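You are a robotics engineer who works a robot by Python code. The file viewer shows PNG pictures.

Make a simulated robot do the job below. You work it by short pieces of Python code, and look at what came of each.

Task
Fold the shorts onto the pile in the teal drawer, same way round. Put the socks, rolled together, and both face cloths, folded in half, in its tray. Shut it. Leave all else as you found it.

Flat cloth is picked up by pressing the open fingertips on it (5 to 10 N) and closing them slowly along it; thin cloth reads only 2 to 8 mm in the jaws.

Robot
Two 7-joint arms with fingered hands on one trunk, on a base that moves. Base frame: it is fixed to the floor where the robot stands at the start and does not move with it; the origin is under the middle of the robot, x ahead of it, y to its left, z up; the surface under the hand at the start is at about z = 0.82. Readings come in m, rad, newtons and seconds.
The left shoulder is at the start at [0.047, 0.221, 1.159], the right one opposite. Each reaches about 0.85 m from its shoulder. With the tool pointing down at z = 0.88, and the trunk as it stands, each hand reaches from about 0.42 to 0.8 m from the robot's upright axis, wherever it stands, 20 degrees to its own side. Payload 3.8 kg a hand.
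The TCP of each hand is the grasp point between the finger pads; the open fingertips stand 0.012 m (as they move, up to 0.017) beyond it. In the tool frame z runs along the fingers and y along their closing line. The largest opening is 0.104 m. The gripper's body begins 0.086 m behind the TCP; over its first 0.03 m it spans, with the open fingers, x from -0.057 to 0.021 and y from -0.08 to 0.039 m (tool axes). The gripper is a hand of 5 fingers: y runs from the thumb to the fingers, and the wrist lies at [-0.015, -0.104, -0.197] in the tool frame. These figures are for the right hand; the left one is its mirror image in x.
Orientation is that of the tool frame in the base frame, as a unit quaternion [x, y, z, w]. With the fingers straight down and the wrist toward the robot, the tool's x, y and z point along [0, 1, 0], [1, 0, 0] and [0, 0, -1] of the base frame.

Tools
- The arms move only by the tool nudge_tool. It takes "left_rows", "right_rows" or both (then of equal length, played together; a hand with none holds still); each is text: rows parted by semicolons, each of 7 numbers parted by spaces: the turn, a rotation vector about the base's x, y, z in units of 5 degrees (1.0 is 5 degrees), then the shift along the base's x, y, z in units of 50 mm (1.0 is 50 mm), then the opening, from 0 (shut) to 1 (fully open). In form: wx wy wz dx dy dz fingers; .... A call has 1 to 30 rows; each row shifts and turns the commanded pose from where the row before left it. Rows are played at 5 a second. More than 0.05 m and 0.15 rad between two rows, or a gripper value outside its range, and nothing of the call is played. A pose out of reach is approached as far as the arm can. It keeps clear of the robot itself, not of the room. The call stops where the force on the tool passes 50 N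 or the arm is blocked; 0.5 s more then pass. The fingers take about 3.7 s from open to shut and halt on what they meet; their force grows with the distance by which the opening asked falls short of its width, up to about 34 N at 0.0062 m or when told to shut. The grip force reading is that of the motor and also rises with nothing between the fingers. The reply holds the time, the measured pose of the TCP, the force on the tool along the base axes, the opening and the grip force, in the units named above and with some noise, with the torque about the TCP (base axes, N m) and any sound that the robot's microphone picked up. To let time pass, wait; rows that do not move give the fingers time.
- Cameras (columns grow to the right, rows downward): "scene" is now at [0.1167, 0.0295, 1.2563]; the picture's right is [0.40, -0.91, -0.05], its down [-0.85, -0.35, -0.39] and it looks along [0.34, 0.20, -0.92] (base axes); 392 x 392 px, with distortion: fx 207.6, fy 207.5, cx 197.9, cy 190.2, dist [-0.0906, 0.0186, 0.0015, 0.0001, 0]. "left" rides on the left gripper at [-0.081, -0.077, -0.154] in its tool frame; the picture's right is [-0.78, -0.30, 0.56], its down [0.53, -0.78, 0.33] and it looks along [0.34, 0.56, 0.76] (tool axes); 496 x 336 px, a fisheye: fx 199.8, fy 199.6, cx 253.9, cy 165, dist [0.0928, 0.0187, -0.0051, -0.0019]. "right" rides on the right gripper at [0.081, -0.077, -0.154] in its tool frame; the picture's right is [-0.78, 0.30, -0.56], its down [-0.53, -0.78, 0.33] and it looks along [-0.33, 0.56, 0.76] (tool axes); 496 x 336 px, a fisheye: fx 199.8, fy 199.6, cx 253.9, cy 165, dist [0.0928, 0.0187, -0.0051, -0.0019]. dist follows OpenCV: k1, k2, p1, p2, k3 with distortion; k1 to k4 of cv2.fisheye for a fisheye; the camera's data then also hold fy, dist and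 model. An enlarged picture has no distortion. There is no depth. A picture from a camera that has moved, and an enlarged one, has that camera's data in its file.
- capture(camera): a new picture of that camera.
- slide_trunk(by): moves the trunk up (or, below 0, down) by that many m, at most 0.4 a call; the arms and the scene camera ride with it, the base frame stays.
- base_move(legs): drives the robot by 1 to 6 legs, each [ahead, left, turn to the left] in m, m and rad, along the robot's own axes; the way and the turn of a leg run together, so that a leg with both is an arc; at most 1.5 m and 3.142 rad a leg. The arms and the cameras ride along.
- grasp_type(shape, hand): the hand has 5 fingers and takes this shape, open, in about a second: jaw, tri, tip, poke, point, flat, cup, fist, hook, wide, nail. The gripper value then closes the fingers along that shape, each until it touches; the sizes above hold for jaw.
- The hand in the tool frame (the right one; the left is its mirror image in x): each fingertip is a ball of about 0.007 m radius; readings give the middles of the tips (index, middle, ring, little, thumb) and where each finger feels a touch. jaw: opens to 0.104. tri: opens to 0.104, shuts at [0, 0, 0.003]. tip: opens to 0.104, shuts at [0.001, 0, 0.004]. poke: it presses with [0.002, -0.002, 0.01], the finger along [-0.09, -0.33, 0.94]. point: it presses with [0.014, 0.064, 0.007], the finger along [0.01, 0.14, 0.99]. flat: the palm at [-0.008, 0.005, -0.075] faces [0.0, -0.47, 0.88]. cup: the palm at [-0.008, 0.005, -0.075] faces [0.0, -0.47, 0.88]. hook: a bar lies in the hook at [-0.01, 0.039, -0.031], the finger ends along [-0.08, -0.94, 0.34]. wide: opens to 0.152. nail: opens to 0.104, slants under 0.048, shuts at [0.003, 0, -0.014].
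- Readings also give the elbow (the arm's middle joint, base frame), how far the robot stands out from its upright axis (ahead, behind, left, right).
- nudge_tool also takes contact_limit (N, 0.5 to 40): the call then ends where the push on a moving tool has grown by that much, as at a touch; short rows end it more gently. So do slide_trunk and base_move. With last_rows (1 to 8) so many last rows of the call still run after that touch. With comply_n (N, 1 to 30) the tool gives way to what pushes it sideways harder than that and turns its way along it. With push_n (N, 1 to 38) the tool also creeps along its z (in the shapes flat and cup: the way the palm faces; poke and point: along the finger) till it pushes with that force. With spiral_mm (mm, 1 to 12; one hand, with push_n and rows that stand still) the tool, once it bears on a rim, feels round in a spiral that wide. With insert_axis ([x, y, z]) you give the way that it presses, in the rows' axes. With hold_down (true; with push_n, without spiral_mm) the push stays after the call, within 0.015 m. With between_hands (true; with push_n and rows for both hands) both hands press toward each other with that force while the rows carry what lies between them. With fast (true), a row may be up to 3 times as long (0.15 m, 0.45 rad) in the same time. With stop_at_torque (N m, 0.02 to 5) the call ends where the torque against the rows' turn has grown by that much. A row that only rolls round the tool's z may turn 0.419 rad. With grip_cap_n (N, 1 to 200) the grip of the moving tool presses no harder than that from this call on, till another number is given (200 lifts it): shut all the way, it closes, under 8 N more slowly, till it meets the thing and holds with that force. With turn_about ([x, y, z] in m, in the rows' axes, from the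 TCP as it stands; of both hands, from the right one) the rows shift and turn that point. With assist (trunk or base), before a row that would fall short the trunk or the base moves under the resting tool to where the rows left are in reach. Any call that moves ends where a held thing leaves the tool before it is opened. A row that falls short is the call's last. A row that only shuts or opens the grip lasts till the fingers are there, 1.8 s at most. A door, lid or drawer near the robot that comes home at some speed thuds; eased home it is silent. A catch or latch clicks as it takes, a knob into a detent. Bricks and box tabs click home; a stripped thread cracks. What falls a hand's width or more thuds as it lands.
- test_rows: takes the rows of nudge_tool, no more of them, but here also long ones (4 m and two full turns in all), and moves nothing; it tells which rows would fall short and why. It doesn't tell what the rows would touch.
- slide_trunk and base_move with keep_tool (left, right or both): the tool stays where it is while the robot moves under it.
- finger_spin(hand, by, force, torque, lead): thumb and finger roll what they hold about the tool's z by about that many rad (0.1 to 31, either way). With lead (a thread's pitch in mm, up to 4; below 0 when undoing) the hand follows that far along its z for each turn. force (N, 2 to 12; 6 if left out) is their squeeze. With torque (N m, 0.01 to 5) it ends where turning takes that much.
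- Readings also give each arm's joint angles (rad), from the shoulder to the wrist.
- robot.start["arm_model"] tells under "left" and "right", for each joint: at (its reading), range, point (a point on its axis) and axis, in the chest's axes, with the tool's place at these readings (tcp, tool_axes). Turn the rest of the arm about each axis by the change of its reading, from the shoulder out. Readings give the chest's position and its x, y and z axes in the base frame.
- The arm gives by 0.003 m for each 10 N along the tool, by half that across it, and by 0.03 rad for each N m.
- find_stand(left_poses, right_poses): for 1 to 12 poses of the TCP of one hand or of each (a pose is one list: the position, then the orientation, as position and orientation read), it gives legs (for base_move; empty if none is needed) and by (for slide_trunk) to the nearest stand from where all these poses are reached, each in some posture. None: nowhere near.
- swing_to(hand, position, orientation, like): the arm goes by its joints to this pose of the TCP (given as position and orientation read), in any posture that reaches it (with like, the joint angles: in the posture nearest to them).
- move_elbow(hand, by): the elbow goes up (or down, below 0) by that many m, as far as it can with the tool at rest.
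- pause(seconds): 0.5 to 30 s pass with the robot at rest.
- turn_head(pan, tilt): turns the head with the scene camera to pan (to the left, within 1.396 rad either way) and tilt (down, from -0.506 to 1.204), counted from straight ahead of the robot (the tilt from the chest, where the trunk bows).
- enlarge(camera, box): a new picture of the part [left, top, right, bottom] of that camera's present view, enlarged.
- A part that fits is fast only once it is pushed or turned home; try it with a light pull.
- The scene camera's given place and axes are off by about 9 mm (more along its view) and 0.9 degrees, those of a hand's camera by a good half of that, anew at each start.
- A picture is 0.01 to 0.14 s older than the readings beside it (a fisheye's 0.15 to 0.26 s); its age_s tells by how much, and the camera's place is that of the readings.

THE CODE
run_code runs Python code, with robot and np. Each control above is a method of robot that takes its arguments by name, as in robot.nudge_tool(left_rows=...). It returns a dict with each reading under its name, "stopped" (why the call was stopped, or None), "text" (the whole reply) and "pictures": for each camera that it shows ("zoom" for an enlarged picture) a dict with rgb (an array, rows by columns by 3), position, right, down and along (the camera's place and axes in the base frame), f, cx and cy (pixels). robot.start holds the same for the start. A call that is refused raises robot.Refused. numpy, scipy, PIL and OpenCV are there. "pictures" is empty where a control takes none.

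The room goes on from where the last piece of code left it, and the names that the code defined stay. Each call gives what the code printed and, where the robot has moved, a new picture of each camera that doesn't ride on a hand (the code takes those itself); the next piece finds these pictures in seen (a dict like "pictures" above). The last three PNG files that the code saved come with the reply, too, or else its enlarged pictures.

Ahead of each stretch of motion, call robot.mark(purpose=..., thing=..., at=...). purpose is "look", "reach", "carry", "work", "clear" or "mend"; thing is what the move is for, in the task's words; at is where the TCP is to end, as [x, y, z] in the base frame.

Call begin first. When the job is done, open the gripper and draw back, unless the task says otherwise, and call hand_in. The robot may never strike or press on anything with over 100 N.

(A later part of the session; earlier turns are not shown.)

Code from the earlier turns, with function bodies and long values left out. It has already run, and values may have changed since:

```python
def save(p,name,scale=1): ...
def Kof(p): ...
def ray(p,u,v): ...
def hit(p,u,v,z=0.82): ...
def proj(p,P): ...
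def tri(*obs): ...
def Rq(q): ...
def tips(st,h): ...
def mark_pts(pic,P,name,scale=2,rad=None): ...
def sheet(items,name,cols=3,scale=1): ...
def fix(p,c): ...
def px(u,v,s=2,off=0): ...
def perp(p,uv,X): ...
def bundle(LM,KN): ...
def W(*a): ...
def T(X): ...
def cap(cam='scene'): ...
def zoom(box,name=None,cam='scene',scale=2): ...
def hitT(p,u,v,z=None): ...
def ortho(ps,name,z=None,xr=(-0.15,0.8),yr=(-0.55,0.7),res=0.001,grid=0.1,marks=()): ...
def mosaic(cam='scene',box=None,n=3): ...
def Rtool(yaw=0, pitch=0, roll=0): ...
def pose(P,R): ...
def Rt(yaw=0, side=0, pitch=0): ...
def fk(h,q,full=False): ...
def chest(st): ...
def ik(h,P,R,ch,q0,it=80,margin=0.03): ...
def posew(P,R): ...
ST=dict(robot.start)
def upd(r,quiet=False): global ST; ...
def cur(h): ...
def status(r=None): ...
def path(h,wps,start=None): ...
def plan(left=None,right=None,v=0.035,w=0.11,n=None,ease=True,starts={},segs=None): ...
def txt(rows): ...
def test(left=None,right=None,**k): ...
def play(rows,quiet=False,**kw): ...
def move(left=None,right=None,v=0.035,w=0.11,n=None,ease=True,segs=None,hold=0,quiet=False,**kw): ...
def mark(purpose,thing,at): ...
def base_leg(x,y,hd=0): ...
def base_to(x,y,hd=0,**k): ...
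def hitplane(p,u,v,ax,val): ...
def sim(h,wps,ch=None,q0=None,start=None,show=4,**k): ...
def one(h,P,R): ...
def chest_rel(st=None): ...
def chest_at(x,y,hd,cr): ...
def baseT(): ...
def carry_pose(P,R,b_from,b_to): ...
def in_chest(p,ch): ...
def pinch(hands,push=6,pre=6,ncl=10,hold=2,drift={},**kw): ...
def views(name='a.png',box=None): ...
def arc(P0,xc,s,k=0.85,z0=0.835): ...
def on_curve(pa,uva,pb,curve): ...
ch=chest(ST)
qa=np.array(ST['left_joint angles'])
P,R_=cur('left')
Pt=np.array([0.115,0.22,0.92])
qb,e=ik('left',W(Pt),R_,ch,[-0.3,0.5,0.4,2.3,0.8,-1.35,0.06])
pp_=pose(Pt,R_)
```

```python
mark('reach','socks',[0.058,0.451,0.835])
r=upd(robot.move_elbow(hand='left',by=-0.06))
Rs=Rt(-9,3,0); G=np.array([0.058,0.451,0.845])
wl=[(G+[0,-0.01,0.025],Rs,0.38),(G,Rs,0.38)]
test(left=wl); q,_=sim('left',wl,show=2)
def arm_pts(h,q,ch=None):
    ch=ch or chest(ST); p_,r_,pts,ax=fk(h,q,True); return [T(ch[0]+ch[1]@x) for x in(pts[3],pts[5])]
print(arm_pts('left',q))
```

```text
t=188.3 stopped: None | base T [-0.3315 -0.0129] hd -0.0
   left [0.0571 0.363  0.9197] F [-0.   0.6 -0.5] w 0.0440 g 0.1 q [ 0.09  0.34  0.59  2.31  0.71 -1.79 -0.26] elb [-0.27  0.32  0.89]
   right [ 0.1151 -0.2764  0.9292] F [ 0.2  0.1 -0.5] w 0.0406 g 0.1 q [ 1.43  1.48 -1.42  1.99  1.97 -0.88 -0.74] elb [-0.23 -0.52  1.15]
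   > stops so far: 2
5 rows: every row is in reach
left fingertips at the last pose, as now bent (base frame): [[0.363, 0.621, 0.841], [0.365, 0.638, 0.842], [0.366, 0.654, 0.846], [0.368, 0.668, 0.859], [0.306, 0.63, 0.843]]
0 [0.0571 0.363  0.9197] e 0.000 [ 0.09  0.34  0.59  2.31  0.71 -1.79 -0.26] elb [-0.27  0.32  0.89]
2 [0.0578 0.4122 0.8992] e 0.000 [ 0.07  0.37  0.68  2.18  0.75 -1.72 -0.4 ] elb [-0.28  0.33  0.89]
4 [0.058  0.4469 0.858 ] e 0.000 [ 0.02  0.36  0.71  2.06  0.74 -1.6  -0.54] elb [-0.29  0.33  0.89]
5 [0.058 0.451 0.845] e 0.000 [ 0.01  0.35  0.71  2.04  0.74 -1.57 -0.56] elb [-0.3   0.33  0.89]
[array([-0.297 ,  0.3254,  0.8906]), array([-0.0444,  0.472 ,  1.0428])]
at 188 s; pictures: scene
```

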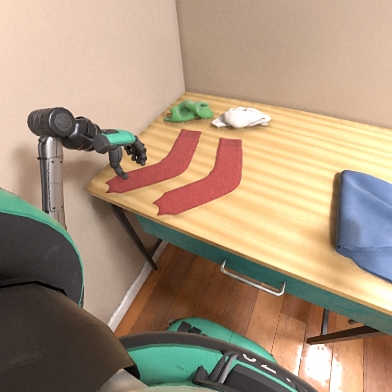

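```python
r=move(left=wl,v=0.03,quiet=True)
r=pinch(['left'],push=6,pre=5,ncl=8)
P=cur('left')[0]
mark('carry','socks',[0.05,0.27,0.84])
r=move(left=[(P+[0.012,-0.012,0.05],Rt(-12))],v=0.018)
a=cap('left'); c=zoom([90,110,230,250]); sheet([a,c],'a.png',2,2)
```

```text
t=195.4 stopped: None | base T [-0.3316 -0.0127] hd 0.1
   left [0.0575 0.4523 0.8342] F [-1.9 -0.7  7.1] w 0.0076 g 33.4 q [-0.01  0.35  0.7   2.02  0.74 -1.53 -0.57] elb [-0.3   0.32  0.89]
   right [ 0.1142 -0.2764  0.9292] F [ 0.   0.3 -0.3] w 0.0406 g 0.0 q [ 1.43  1.48 -1.42  1.99  1.97 -0.88 -0.74] elb [-0.23 -0.52  1.15]
   > left joints allow a turn about the tool's z of: [3.142, -4.363]
   > stops so far: 2
t=196.9 stopped: None | base T [-0.3316 -0.0128] hd -0.0
   left [0.0693 0.4397 0.8807] F [-0.3  0.3 -0.4] w 0.0045 g 34.4 q [ 0.09  0.44  0.68  2.02  0.83 -1.68 -0.5 ] elb [-0.28  0.35  0.9 ]
   right [ 0.1148 -0.276   0.9291] F [-0.1  0.1 -0.2] w 0.0406 g 0.1 q [ 1.43  1.48 -1.42  1.99  1.97 -0.88 -0.74] elb [-0.23 -0.52  1.15]
   > left joints allow a turn about the tool's z of: [2.967, -4.363]
   > stops so far: 2
at 197 s; pictures: scene, a.png
```

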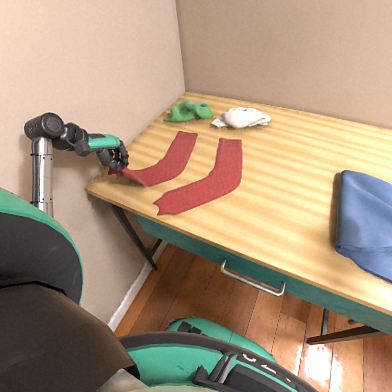

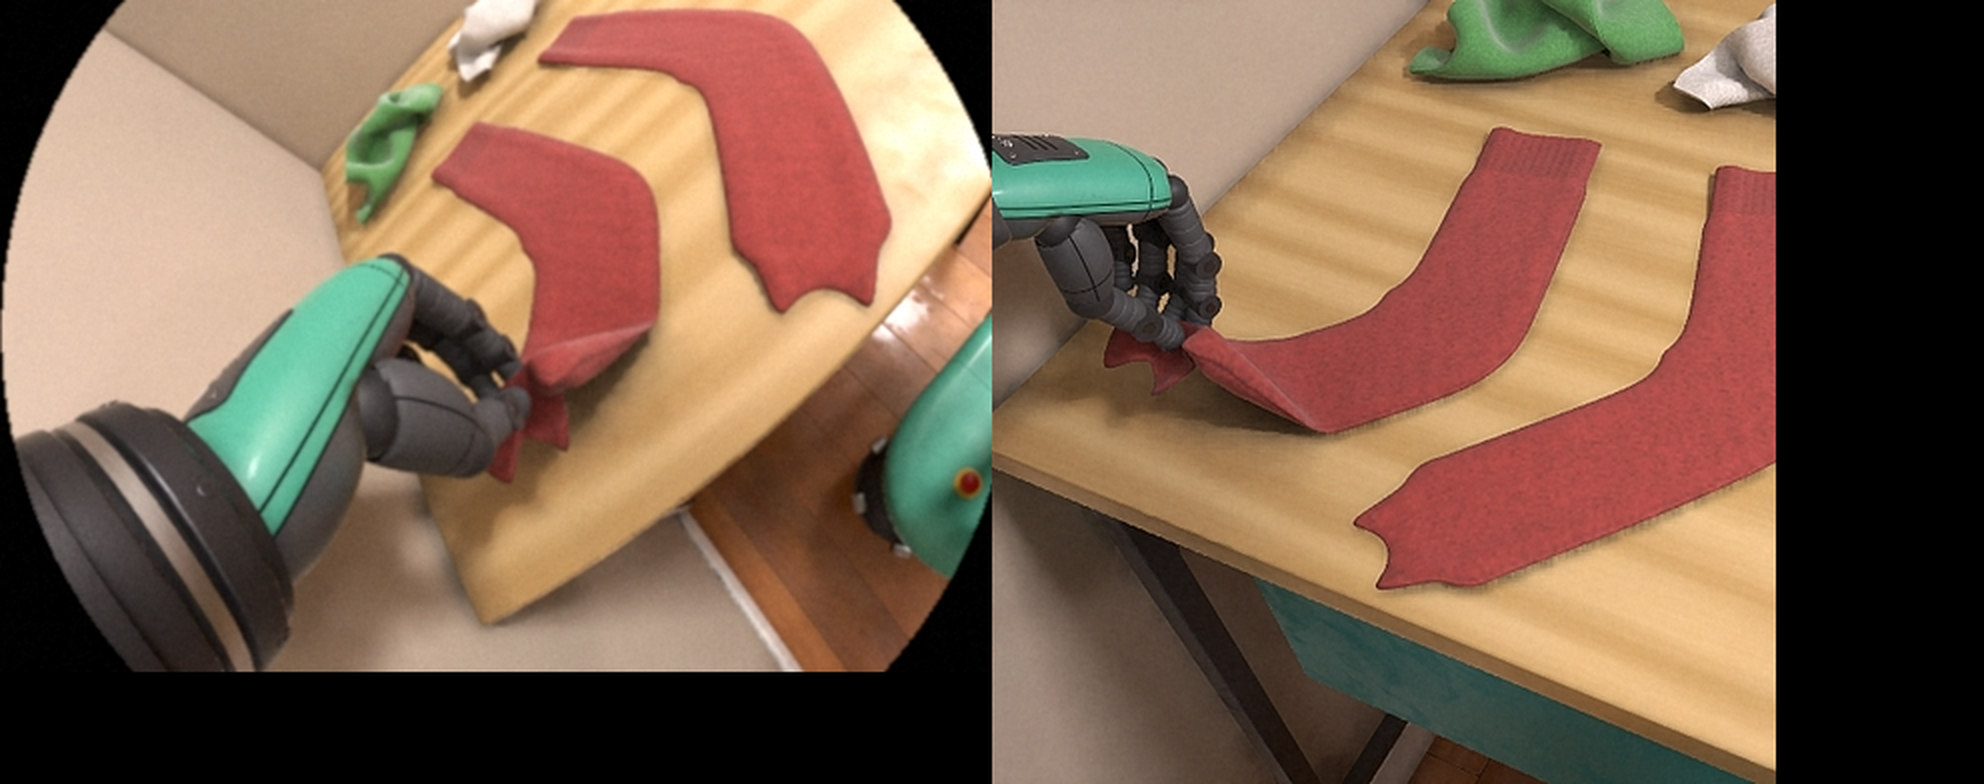

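```python
wl=[([0.13,0.395,0.99],Rt(-16,0,10)),([0.25,0.34,1.12],Rt(-20,0,18)),([0.32,0.28,1.185],Rt(-22,0,20)),([0.335,0.16,1.19],Rt(-22,0,20))]
t=test(left=wl,v=0.03); sim('left',wl)
if 'every row' in t['text']:
    r=move(left=wl,v=0.03,hold=3)
    a=cap('left'); b=cap('right'); c=cap(); sheet([a,b],'a.png',2,2); save(c,'b.png',3); a30,b30,c30=a,b,c
```

```text
20 rows: every row is in reach
left fingertips at the last pose, as now bent (base frame): [[0.657, 0.361, 1.191], [0.657, 0.378, 1.191], [0.658, 0.395, 1.192], [0.658, 0.41, 1.204], [0.644, 0.369, 1.19]]
0 [0.0693 0.4397 0.8807] e 0.000 [ 0.09  0.44  0.68  2.02  0.82 -1.67 -0.5 ] elb [-0.28  0.35  0.9 ]
4 [0.1211 0.4005 0.9768] e 0.000 [ 0.32  0.5   0.58  2.05  0.89 -1.73 -0.37] elb [-0.22  0.36  0.92]
8 [0.203  0.363  1.0737] e 0.000 [ 0.72  0.58  0.31  1.85  0.89 -1.71 -0.26] elb [-0.13  0.38  0.98]
12 [0.295  0.3112 1.164 ] e 0.000 [ 1.17  0.51  0.02  1.5   0.81 -1.63 -0.25] elb [-0.05  0.35  1.06]
16 [0.333  0.2062 1.1894] e 0.000 [ 1.31  0.34 -0.16  1.41  0.69 -1.56 -0.12] elb [-0.02  0.3   1.08]
18 [0.335 0.16  1.19 ] e 0.000 [ 1.33  0.28 -0.22  1.42  0.63 -1.55 -0.05] elb [-0.01  0.28  1.08]
t=201.7 stopped: None | base T [-0.3316 -0.0127] hd -0.0
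   left [0.3354 0.1602 1.1899] F [ 0.   0.3 -0.2] w 0.0045 g 33.9 q [ 1.32  0.27 -0.21  1.43  0.63 -1.55 -0.05] elb [-0.01  0.28  1.08]
   right [ 0.1149 -0.276   0.9289] F [ 0.   0.2 -0.1] w 0.0406 g 0.0 q [ 1.43  1.48 -1.42  1.99  1.97 -0.88 -0.74] elb [-0.23 -0.52  1.15]
   > left joints allow a turn about the tool's z of: [1.222, -2.094]
   > stops so far: 2
at 202 s; pictures: scene, a.png, b.png
```

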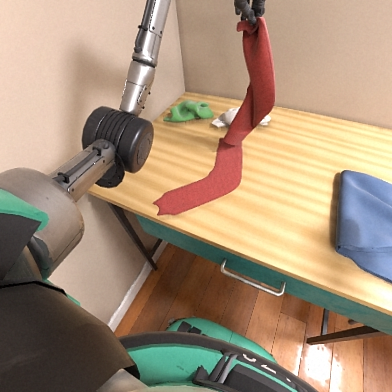

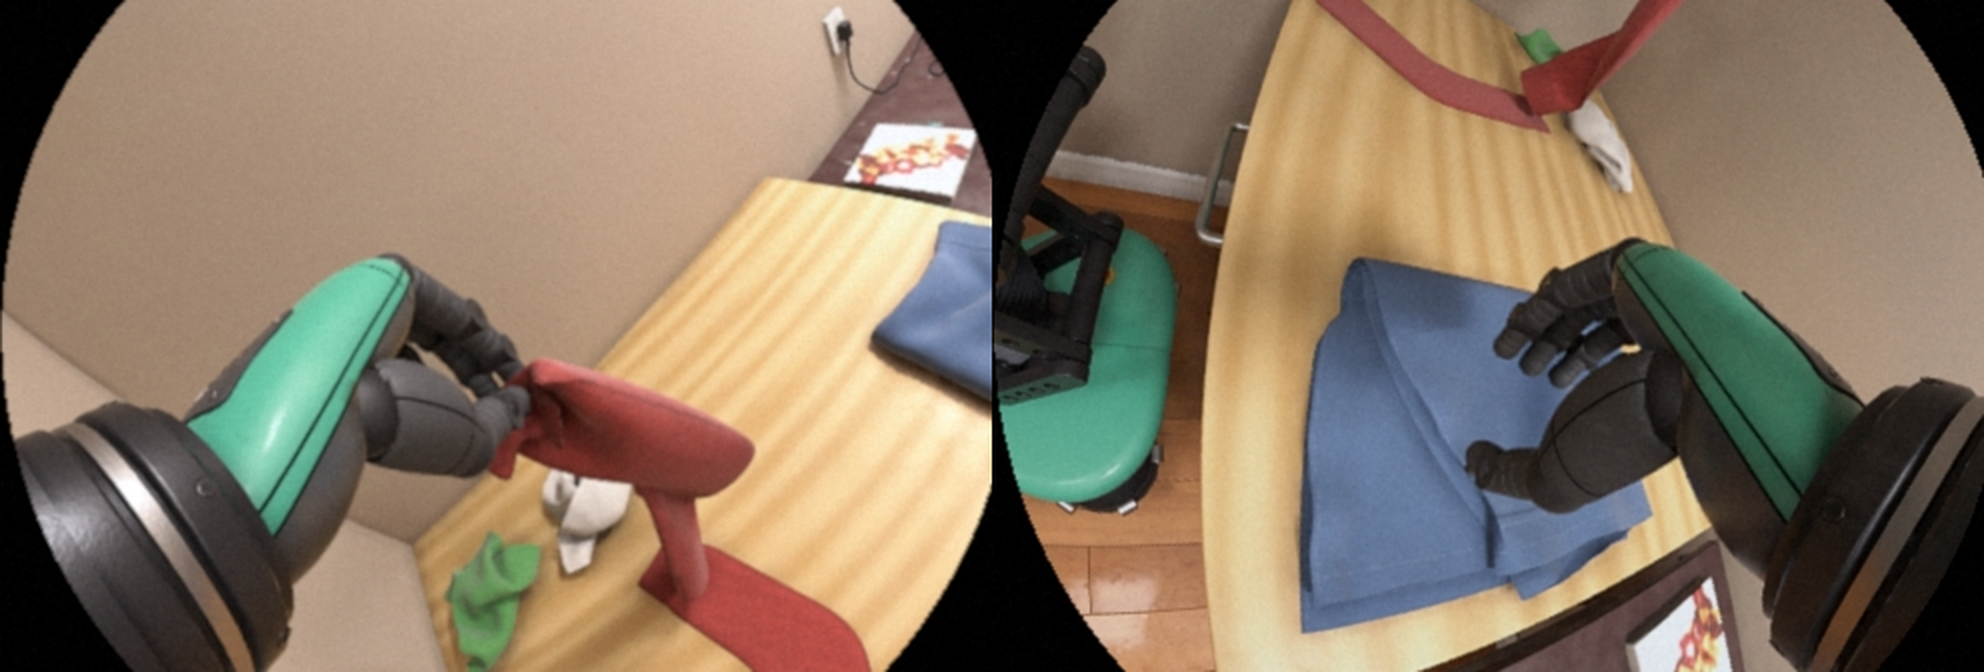

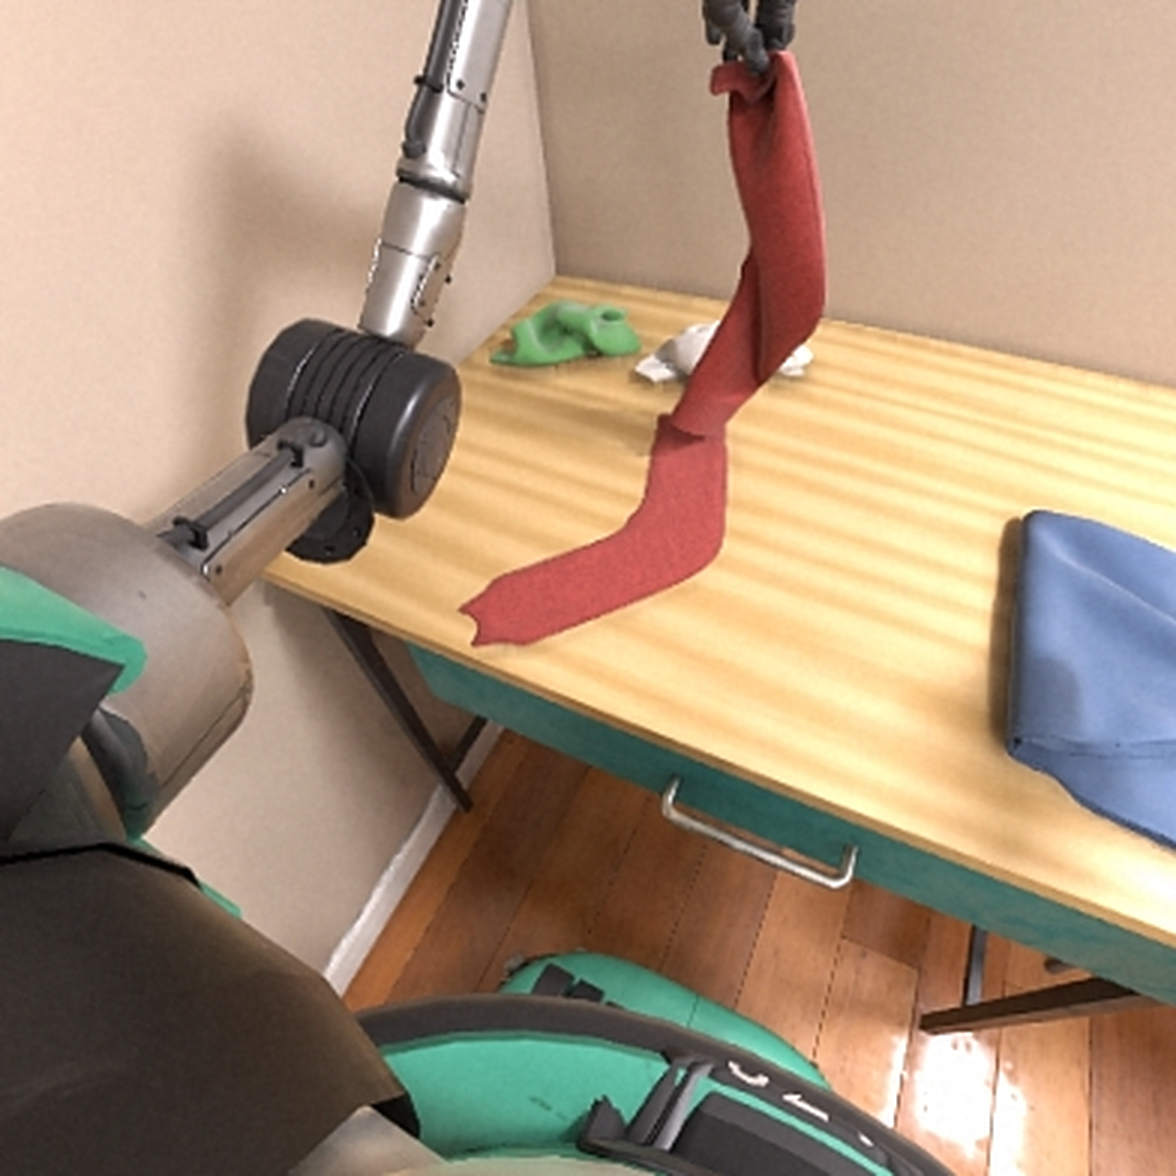

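```python
za=zoom([195,80,285,170]); zb=zoom([245,0,345,100],cam='right'); zl=zoom([290,200,400,320],cam='left'); sheet([za,zb,zl],'a.png',3,1.3)
```

```text
at 204 s; pictures: a.png
```

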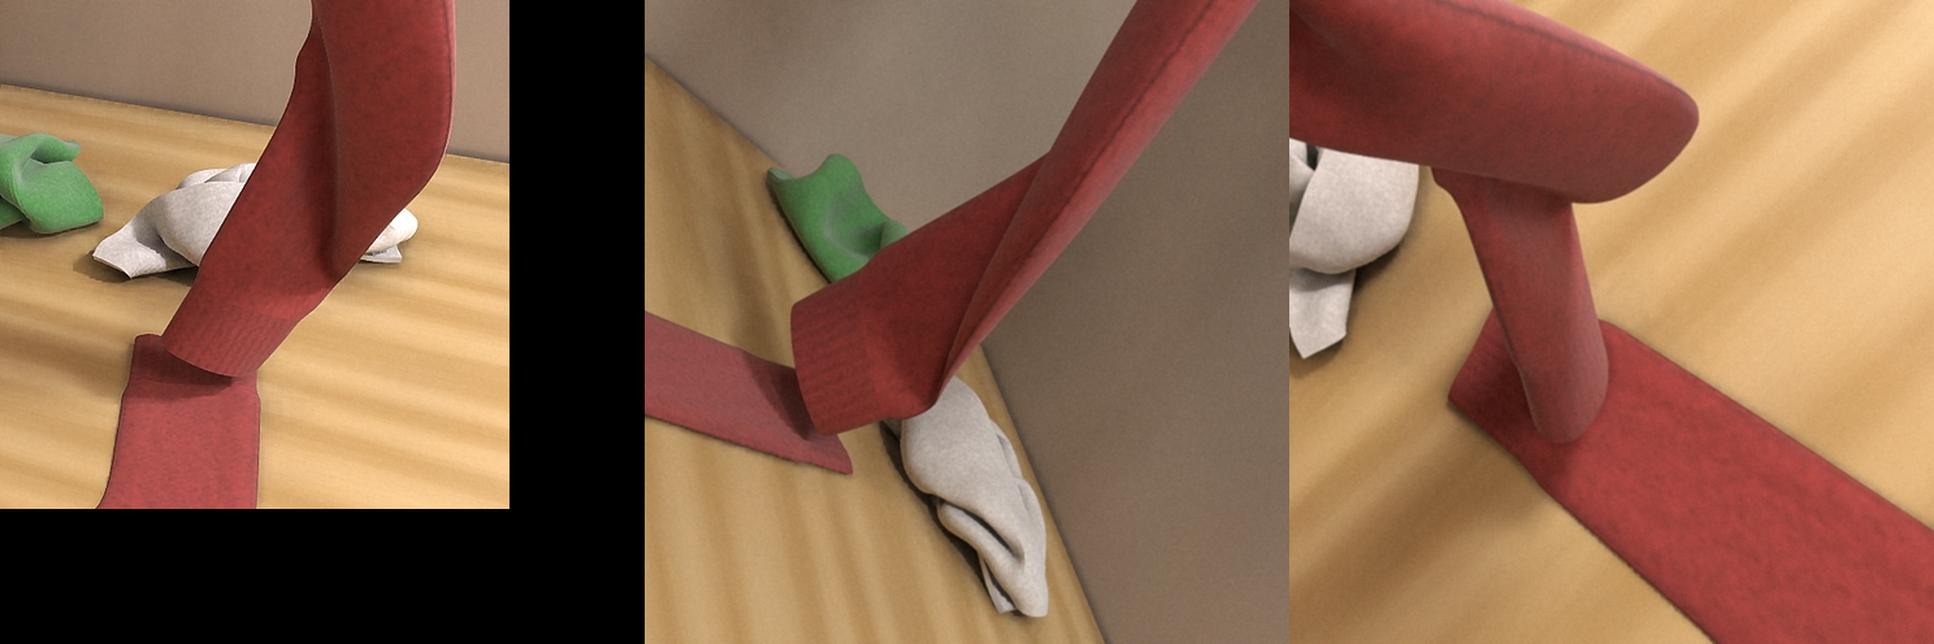

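```python
s_=1.3;o1=496*s_;o2=2*496*s_
def t3(*obs):
    X,e=tri(*obs); return T(X),e
print('cuff L',t3((za,*px(161,343,s_)),(zb,*px(793,305,s_,o1)),(zl,*px(1560,440,s_,o2))))
print('cuff R',t3((za,*px(254,374,s_)),(zb,*px(820,432,s_,o1))))
print('S1 cuff R',t3((zb,*px(851,472,s_,o1)),(zl,*px(1510,290,s_,o2))), 'S1 cuff L',t3((za,*px(136,337,s_)),(zl,*px(1449,400,s_,o2))))
print('inner ankle',t3((za,*px(297,62,s_)),(zl,*px(1435,180,s_,o2))))
print('heel',t3((za,*px(450,150,s_)),(zl,*px(1697,120,s_,o2))))
```

```text
cuff L (array([0.3068, 0.2085, 0.8737]), [0.0026, 0.0067, 0.0049])
cuff R (array([0.3349, 0.159 , 0.8445]), [0.0028, 0.0028])
S1 cuff R (array([0.3895, 0.1839, 0.8188]), [0.0006, 0.0006]) S1 cuff L (array([0.3702, 0.2491, 0.8272]), [0.0005, 0.0005])
inner ankle (array([0.349 , 0.1576, 1.027 ]), [0.0019, 0.0019])
heel (array([0.3043, 0.0754, 1.0183]), [0.0004, 0.0004])
at 204 s; pictures: none, as the robot has not moved
```

```python
wl=[([0.405,0.178,1.188],Rt(-24,0,20)),([0.412,0.18,1.17],Rt(-25,0,20)),([0.36,0.178,1.145],Rt(-26,0,18)),([0.285,0.185,1.085],Rt(-26,0,15))]
t=test(left=wl,v=0.018)
if 'every row' in t['text']:
    r=move(left=wl,v=0.018)
    a=cap('left'); b=zoom([200,0,360,130],cam='right'); c=zoom([140,40,300,220]); sheet([a,b,c],'a.png',3,1.3); ortho([c],'b.png',z=0.825,xr=(-0.05,0.5),yr=(0,0.45),res=0.0007)
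```

```text
16 rows: every row is in reach
left fingertips at the last pose, as now bent (base frame): [[0.604, 0.379, 1.085], [0.605, 0.396, 1.085], [0.606, 0.413, 1.086], [0.609, 0.427, 1.099], [0.591, 0.387, 1.087]]
t=209.7 stopped: None | base T [-0.3316 -0.0128] hd -0.0
   left [0.2854 0.185  1.0856] F [-0.3  0.2  0.1] w 0.0045 g 34.2 q [ 0.99  0.36 -0.12  1.7   0.7  -1.6  -0.11] elb [-0.06  0.31  1.  ]
   right [ 0.1149 -0.2761  0.9289] F [ 0.2  0.4 -0.3] w 0.0406 g 0.1 q [ 1.43  1.48 -1.42  1.99  1.97 -0.88 -0.74] elb [-0.23 -0.52  1.15]
   > left joints allow a turn about the tool's z of: [1.745, -1.92]
   > stops so far: 2
at 210 s; pictures: scene, a.png, b.png
```

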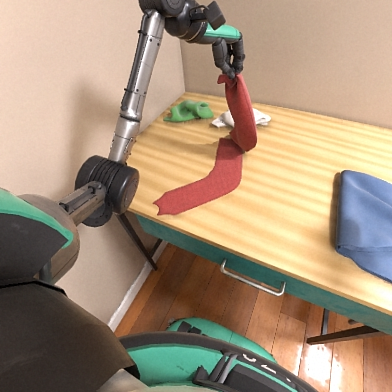

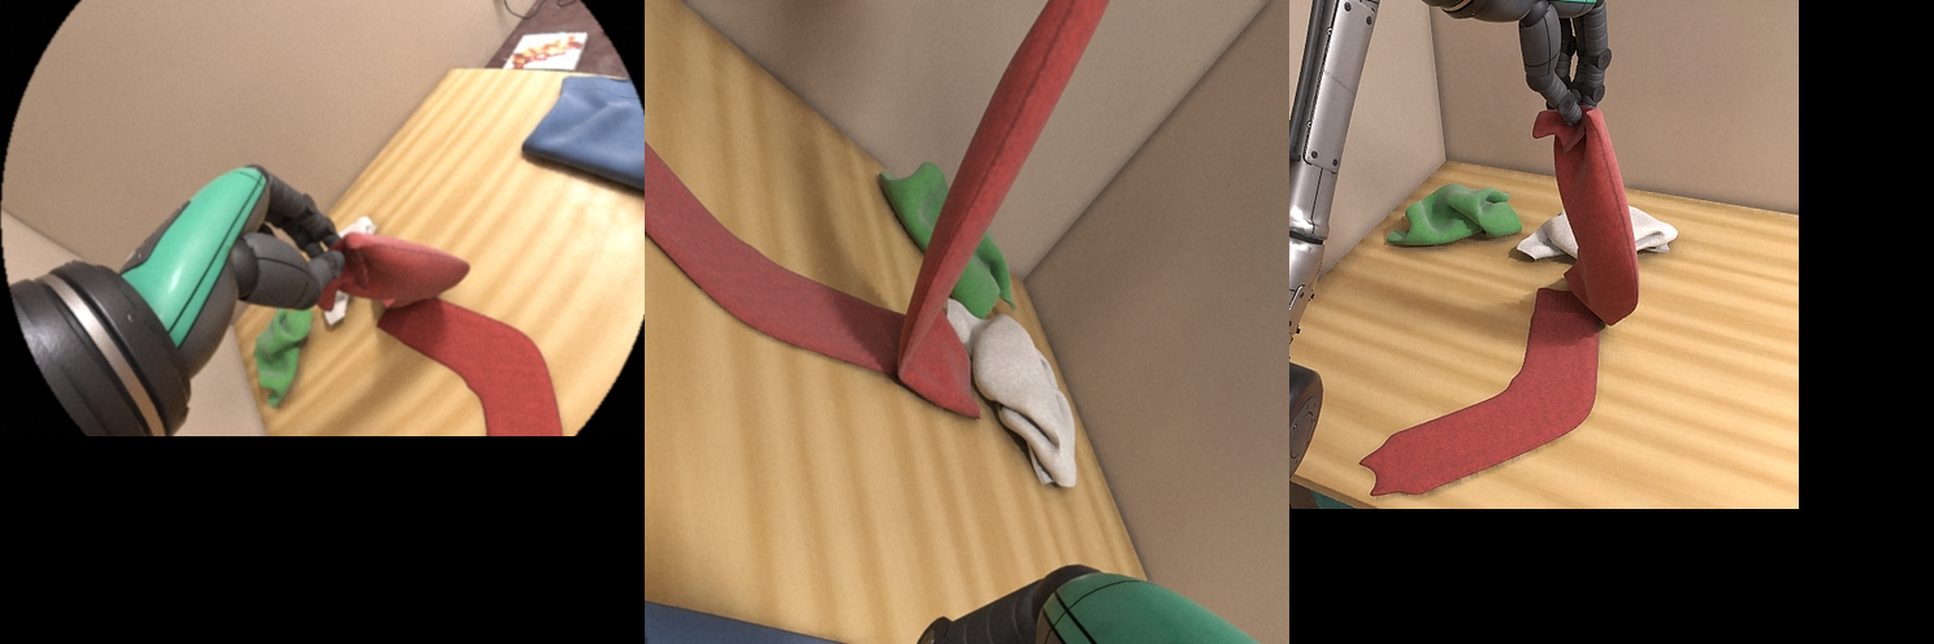

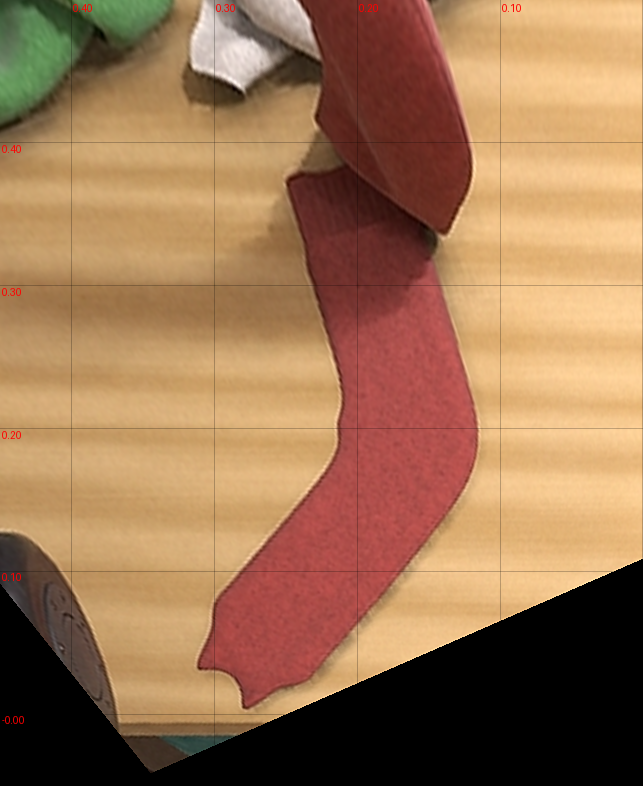

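```python
wl=[([0.22,0.205,1.045],Rt(-26,0,12)),([0.145,0.228,0.955],Rt(-24,0,8))]
t=test(left=wl,v=0.018)
if 'every row' in t['text']:
    r=move(left=wl,v=0.018)
    a=cap('left'); b=zoom([160,0,340,130],cam='right'); c=zoom([130,70,290,230]); sheet([a,b,c],'a.png',3,1.3); ortho([c],'b.png',z=0.825,xr=(-0.05,0.5),yr=(0,0.45),res=0.0007)
```

```text
13 rows: every row is in reach
left fingertips at the last pose, as now bent (base frame): [[0.459, 0.406, 0.952], [0.46, 0.423, 0.953], [0.461, 0.441, 0.955], [0.465, 0.454, 0.968], [0.446, 0.414, 0.956]]
t=213.1 stopped: None | base T [-0.3316 -0.0128] hd -0.0
   left [0.1444 0.228  0.9549] F [-0.4  0.6 -0.2] w 0.0045 g 34.1 q [ 0.34  0.47  0.12  2.22  0.76 -1.61 -0.1 ] elb [-0.2   0.34  0.91]
   right [ 0.1148 -0.276   0.929 ] F [ 0.2  0.4 -0.2] w 0.0406 g 0.0 q [ 1.43  1.48 -1.42  1.99  1.97 -0.88 -0.74] elb [-0.23 -0.52  1.15]
   > left joints allow a turn about the tool's z of: [3.316, -1.745]
   > stops so far: 2
at 213 s; pictures: scene, a.png, b.png
```

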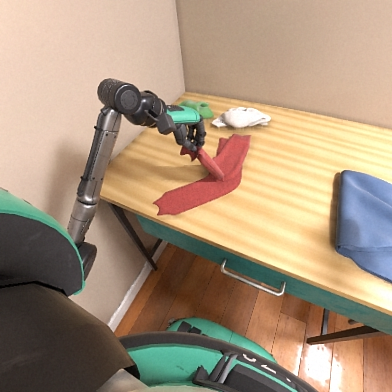

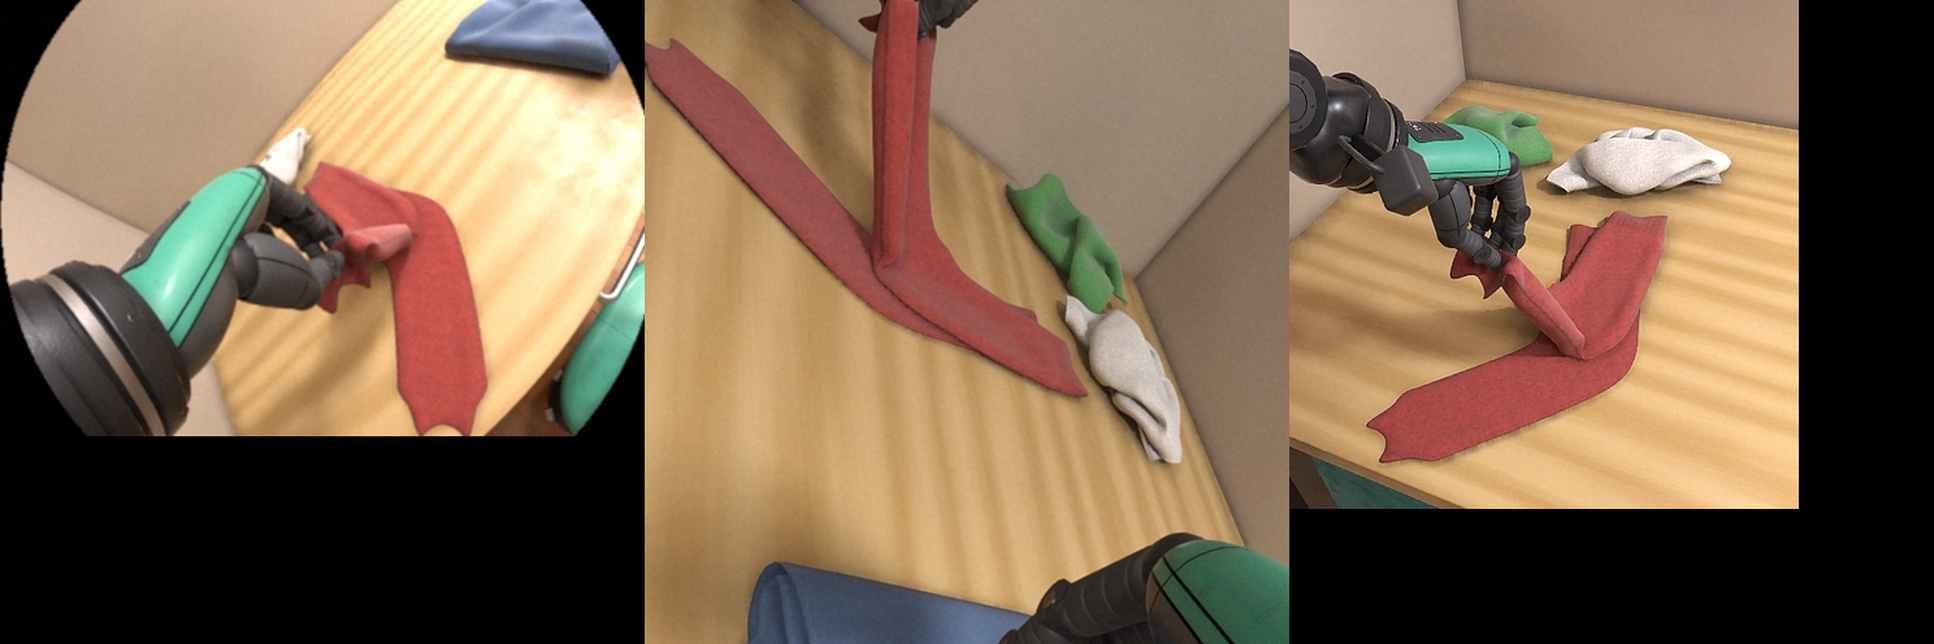

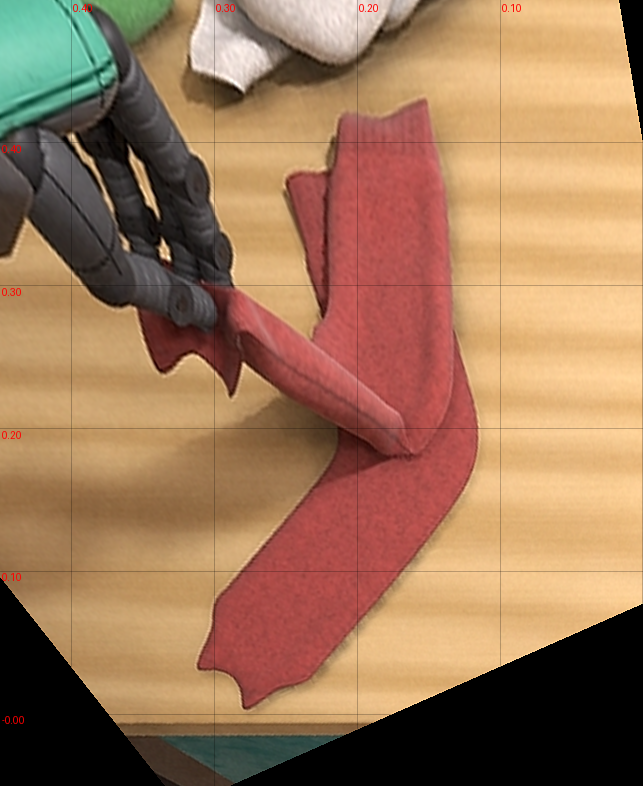

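```python
wl=[([0.10,0.222,0.90],Rt(-14,0,5)),([0.066,0.243,0.858],Rt(-8,0,0))]
t=test(left=wl,v=0.015)
if 'every row' in t['text']:
    r=move(left=wl,v=0.015)
    a=cap('left'); b=zoom([120,0,340,130],cam='right'); c=zoom([120,80,280,240]); sheet([a,b,c],'a.png',3,1.3); ortho([c],'b.png',z=0.825,xr=(-0.05,0.5),yr=(0,0.45),res=0.0007); ortho([a],'c.png',z=0.825,xr=(-0.05,0.5),yr=(0,0.45),res=0.0007)
```

```text
11 rows: every row is in reach
left fingertips at the last pose, as now bent (base frame): [[0.381, 0.416, 0.853], [0.378, 0.432, 0.855], [0.374, 0.45, 0.857], [0.375, 0.463, 0.87], [0.367, 0.42, 0.859]]
t=215.7 stopped: None | base T [-0.3316 -0.0128] hd -0.0
   left [0.0664 0.2433 0.8579] F [-0.2  0.5  0.3] w 0.0045 g 34.1 q [-0.09  0.39  0.15  2.41  0.44 -1.52  0.08] elb [-0.32  0.32  0.89]
   right [ 0.1148 -0.2761  0.929 ] F [0.2 0.2 0. ] w 0.0406 g 0.0 q [ 1.43  1.48 -1.42  1.99  1.97 -0.88 -0.74] elb [-0.23 -0.52  1.15]
   > left joints allow a turn about the tool's z of: [3.84, -1.571]
   > stops so far: 2
at 216 s; pictures: scene, a.png, b.png, c.png
```

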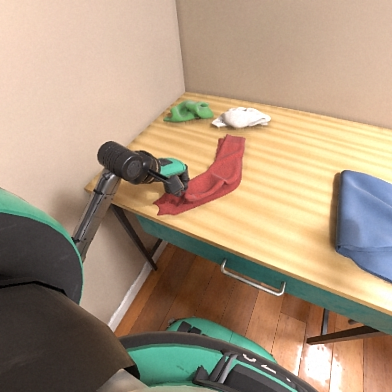

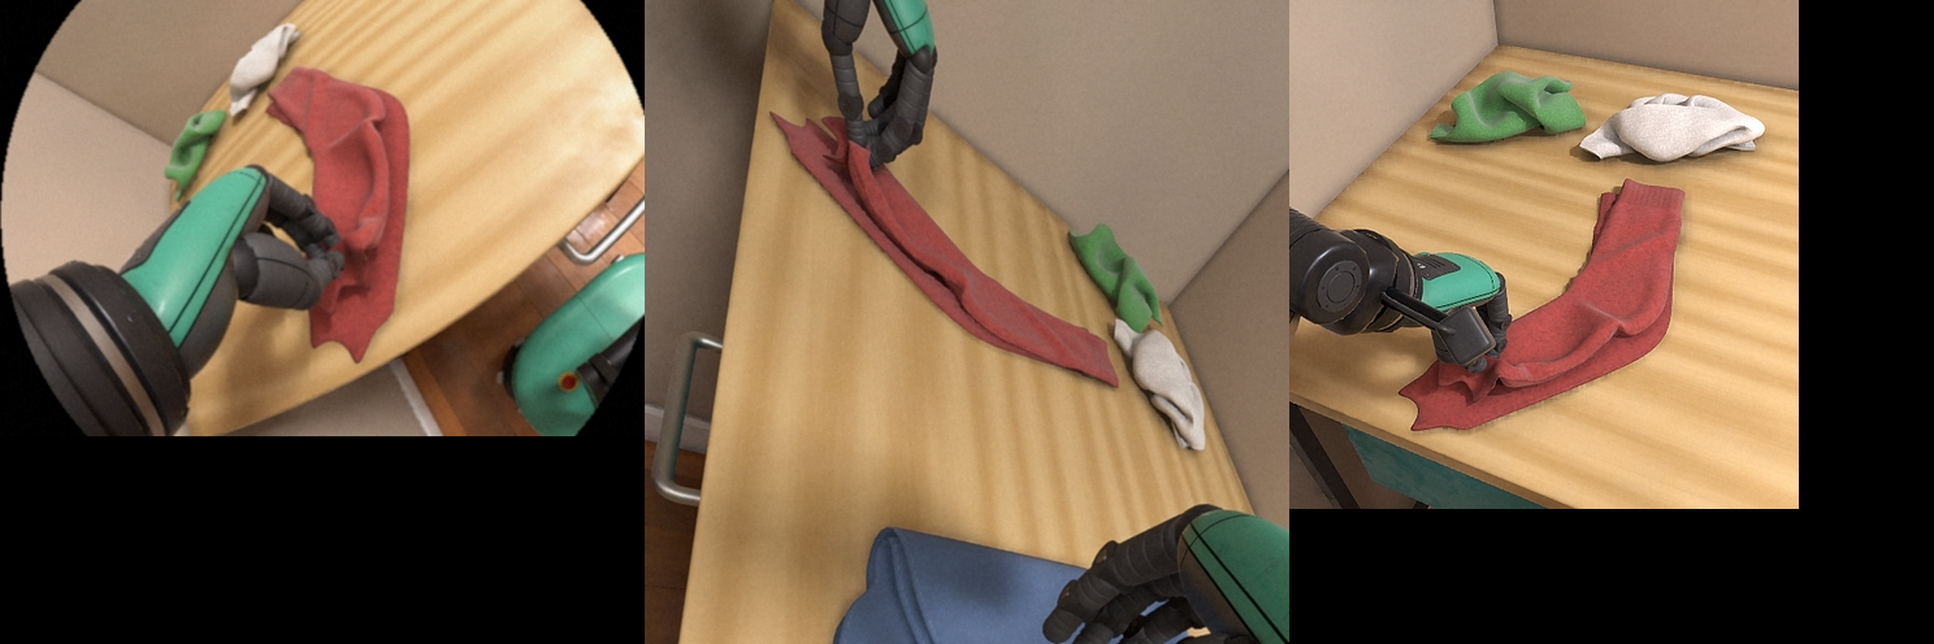

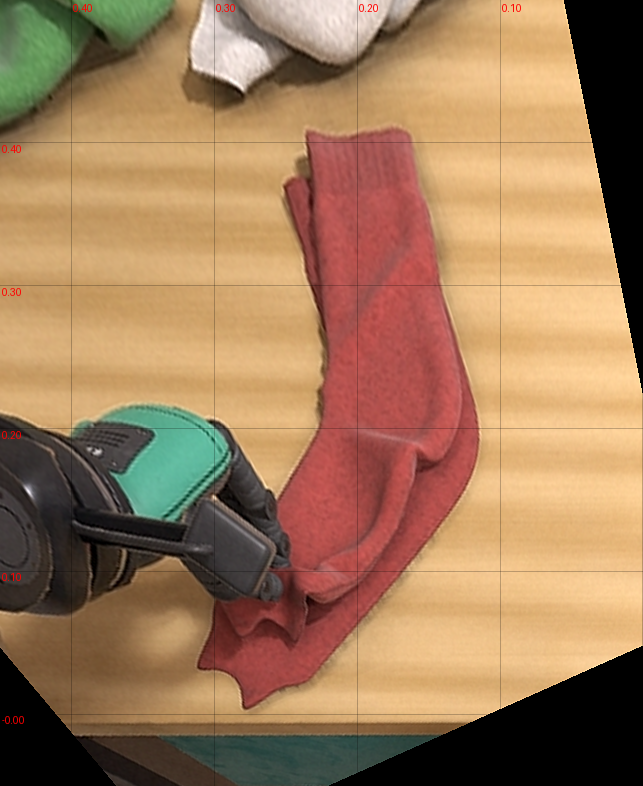

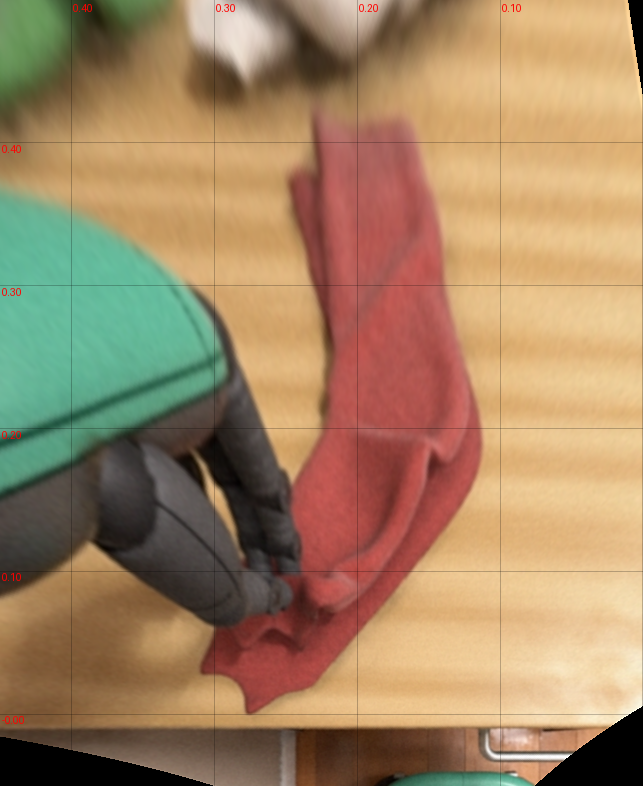

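```python
mark('clear','socks',[0.06,0.25,0.89])
r=move(left=[([0.061,0.243,0.847],Rt(-10),0.0),([0.06,0.243,0.847],None,0.3),([0.062,0.25,0.89],Rt(-15),0.3)],segs=[2,4,3])
a=cap('left'); b=zoom([120,0,340,130],cam='right'); c=zoom([130,110,260,240]); sheet([a,b,c],'a.png',3,1.3); ortho([c],'b.png',z=0.825,xr=(-0.05,0.5),yr=(0,0.45),res=0.0007)
```

```text
t=219.4 stopped: None | base T [-0.3316 -0.0128] hd -0.0
   left [0.0616 0.2498 0.8901] F [-0.7  0.2 -0.1] w 0.0311 g 0.0 q [-0.03  0.46  0.23  2.42  0.65 -1.61 -0.01] elb [-0.3   0.34  0.9 ]
   right [ 0.1147 -0.2761  0.9291] F [ 0.2  0.1 -0.1] w 0.0406 g 0.0 q [ 1.43  1.48 -1.42  1.99  1.97 -0.88 -0.74] elb [-0.23 -0.52  1.15]
   > left joints allow a turn about the tool's z of: [3.665, -1.571]
   > stops so far: 2
at 219 s; pictures: scene, a.png, b.png
```

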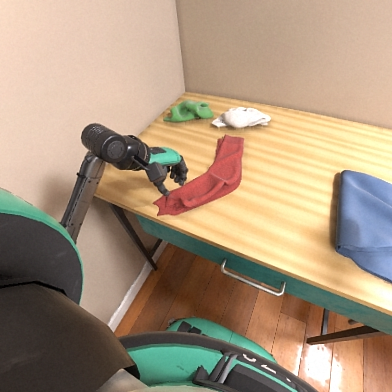

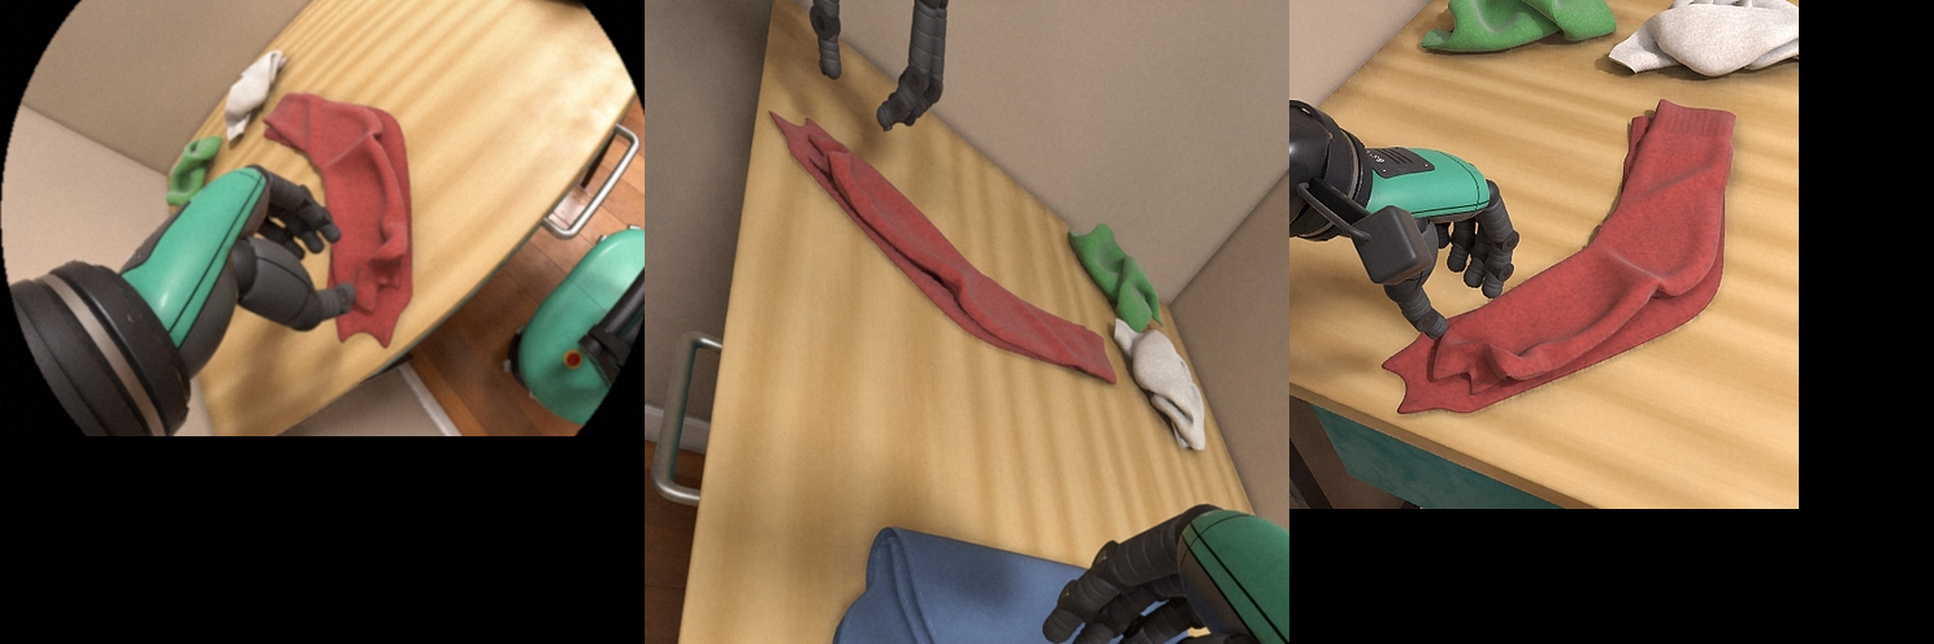

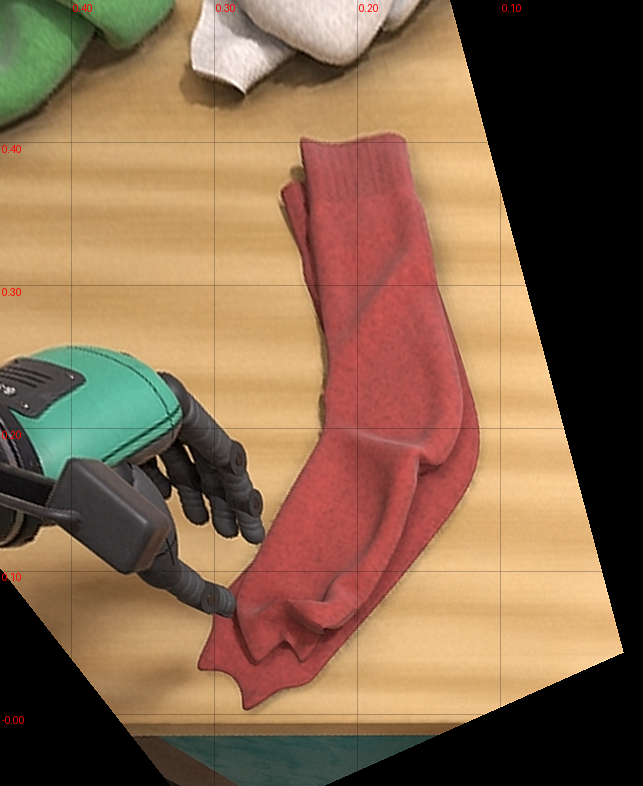

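```python
mark('work','socks',[0.033,0.125,0.838])
wl=[([0.086,0.232,0.85],Rt(-38),0.3)]
t=test(left=wl+[([0.033,0.125,0.84],Rt(-17))]); sim('left',wl+[([0.033,0.125,0.84],Rt(-17))])
```

```text
9 rows: every row is in reach
left fingertips at the last pose, as now bent (base frame): [[0.369, 0.291, 0.836], [0.372, 0.307, 0.836], [0.376, 0.324, 0.839], [0.38, 0.337, 0.852], [0.324, 0.305, 0.837]]
0 [0.0616 0.2498 0.8901] e 0.000 [-0.03  0.46  0.23  2.42  0.64 -1.61 -0.01] elb [-0.3   0.34  0.9 ]
4 [0.0859 0.2354 0.8523] e 0.000 [ 0.03  0.51  0.15  2.21  0.85 -1.49 -0.34] elb [-0.28  0.36  0.91]
8 [0.0424 0.1409 0.8402] e 0.000 [-0.09  0.35 -0.16  2.46  0.3  -1.5   0.09] elb [-0.32  0.3   0.88]
9 [0.033 0.125 0.84 ] e 0.000 [-0.1   0.33 -0.23  2.48  0.2  -1.51  0.15] elb [-0.32  0.3   0.88]
at 219 s; pictures: scene
```

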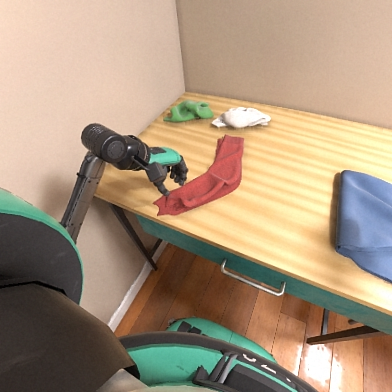

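```python
r=base_to(-0.41,-0.05,0)
r=move(left=[([0.07,0.23,0.87],Rt(-33),0.3),([0.086,0.232,0.846],Rt(-38),0.3)],v=0.025,quiet=True)
P=cur('left')[0]
o=plan(left=[([0.033,0.125,P[2]],Rt(-17))],v=0.014)['left'][0]
rows=np.vstack([[[0,0,0,0,0,0,0.3]]*4,o])
r=play({'left':rows},push_n=4)
a=cap('left'); c=zoom([140,100,290,250]); sheet([a,c],'a.png',2,2); ortho([c],'b.png',z=0.825,xr=(-0.1,0.5),yr=(-0.05,0.4),res=0.0007)
```

```text
t=221.2 stopped: None | base T [-0.4098 -0.0507] hd -0.1
   left [-0.0162  0.2123  0.8894] F [0.4 0.6 0.2] w 0.0311 g 0.1 q [-0.03  0.46  0.23  2.42  0.65 -1.61 -0.01] elb [-0.38  0.31  0.9 ]
   right [ 0.0362 -0.3136  0.9287] F [-0.   0.5 -0.2] w 0.0406 g 0.1 q [ 1.43  1.48 -1.42  1.99  1.97 -0.88 -0.74] elb [-0.31 -0.56  1.15]
   > stops so far: 2
t=226.4 stopped: None | base T [-0.4097 -0.0507] hd -0.1
   left [0.0324 0.1242 0.8365] F [0.8 1.3 5.4] w 0.0300 g 0.0 q [ 0.11  0.36 -0.14  2.23  0.36 -1.47  0.08] elb [-0.34  0.27  0.88]
   right [ 0.0357 -0.314   0.929 ] F [-0.1  0.  -0.3] w 0.0406 g 0.1 q [ 1.43  1.48 -1.42  1.99  1.97 -0.88 -0.74] elb [-0.31 -0.56  1.15]
   > left joints allow a turn about the tool's z of: [3.665, -1.571]
   > stops so far: 2
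at 226 s; pictures: scene, a.png, b.png
```

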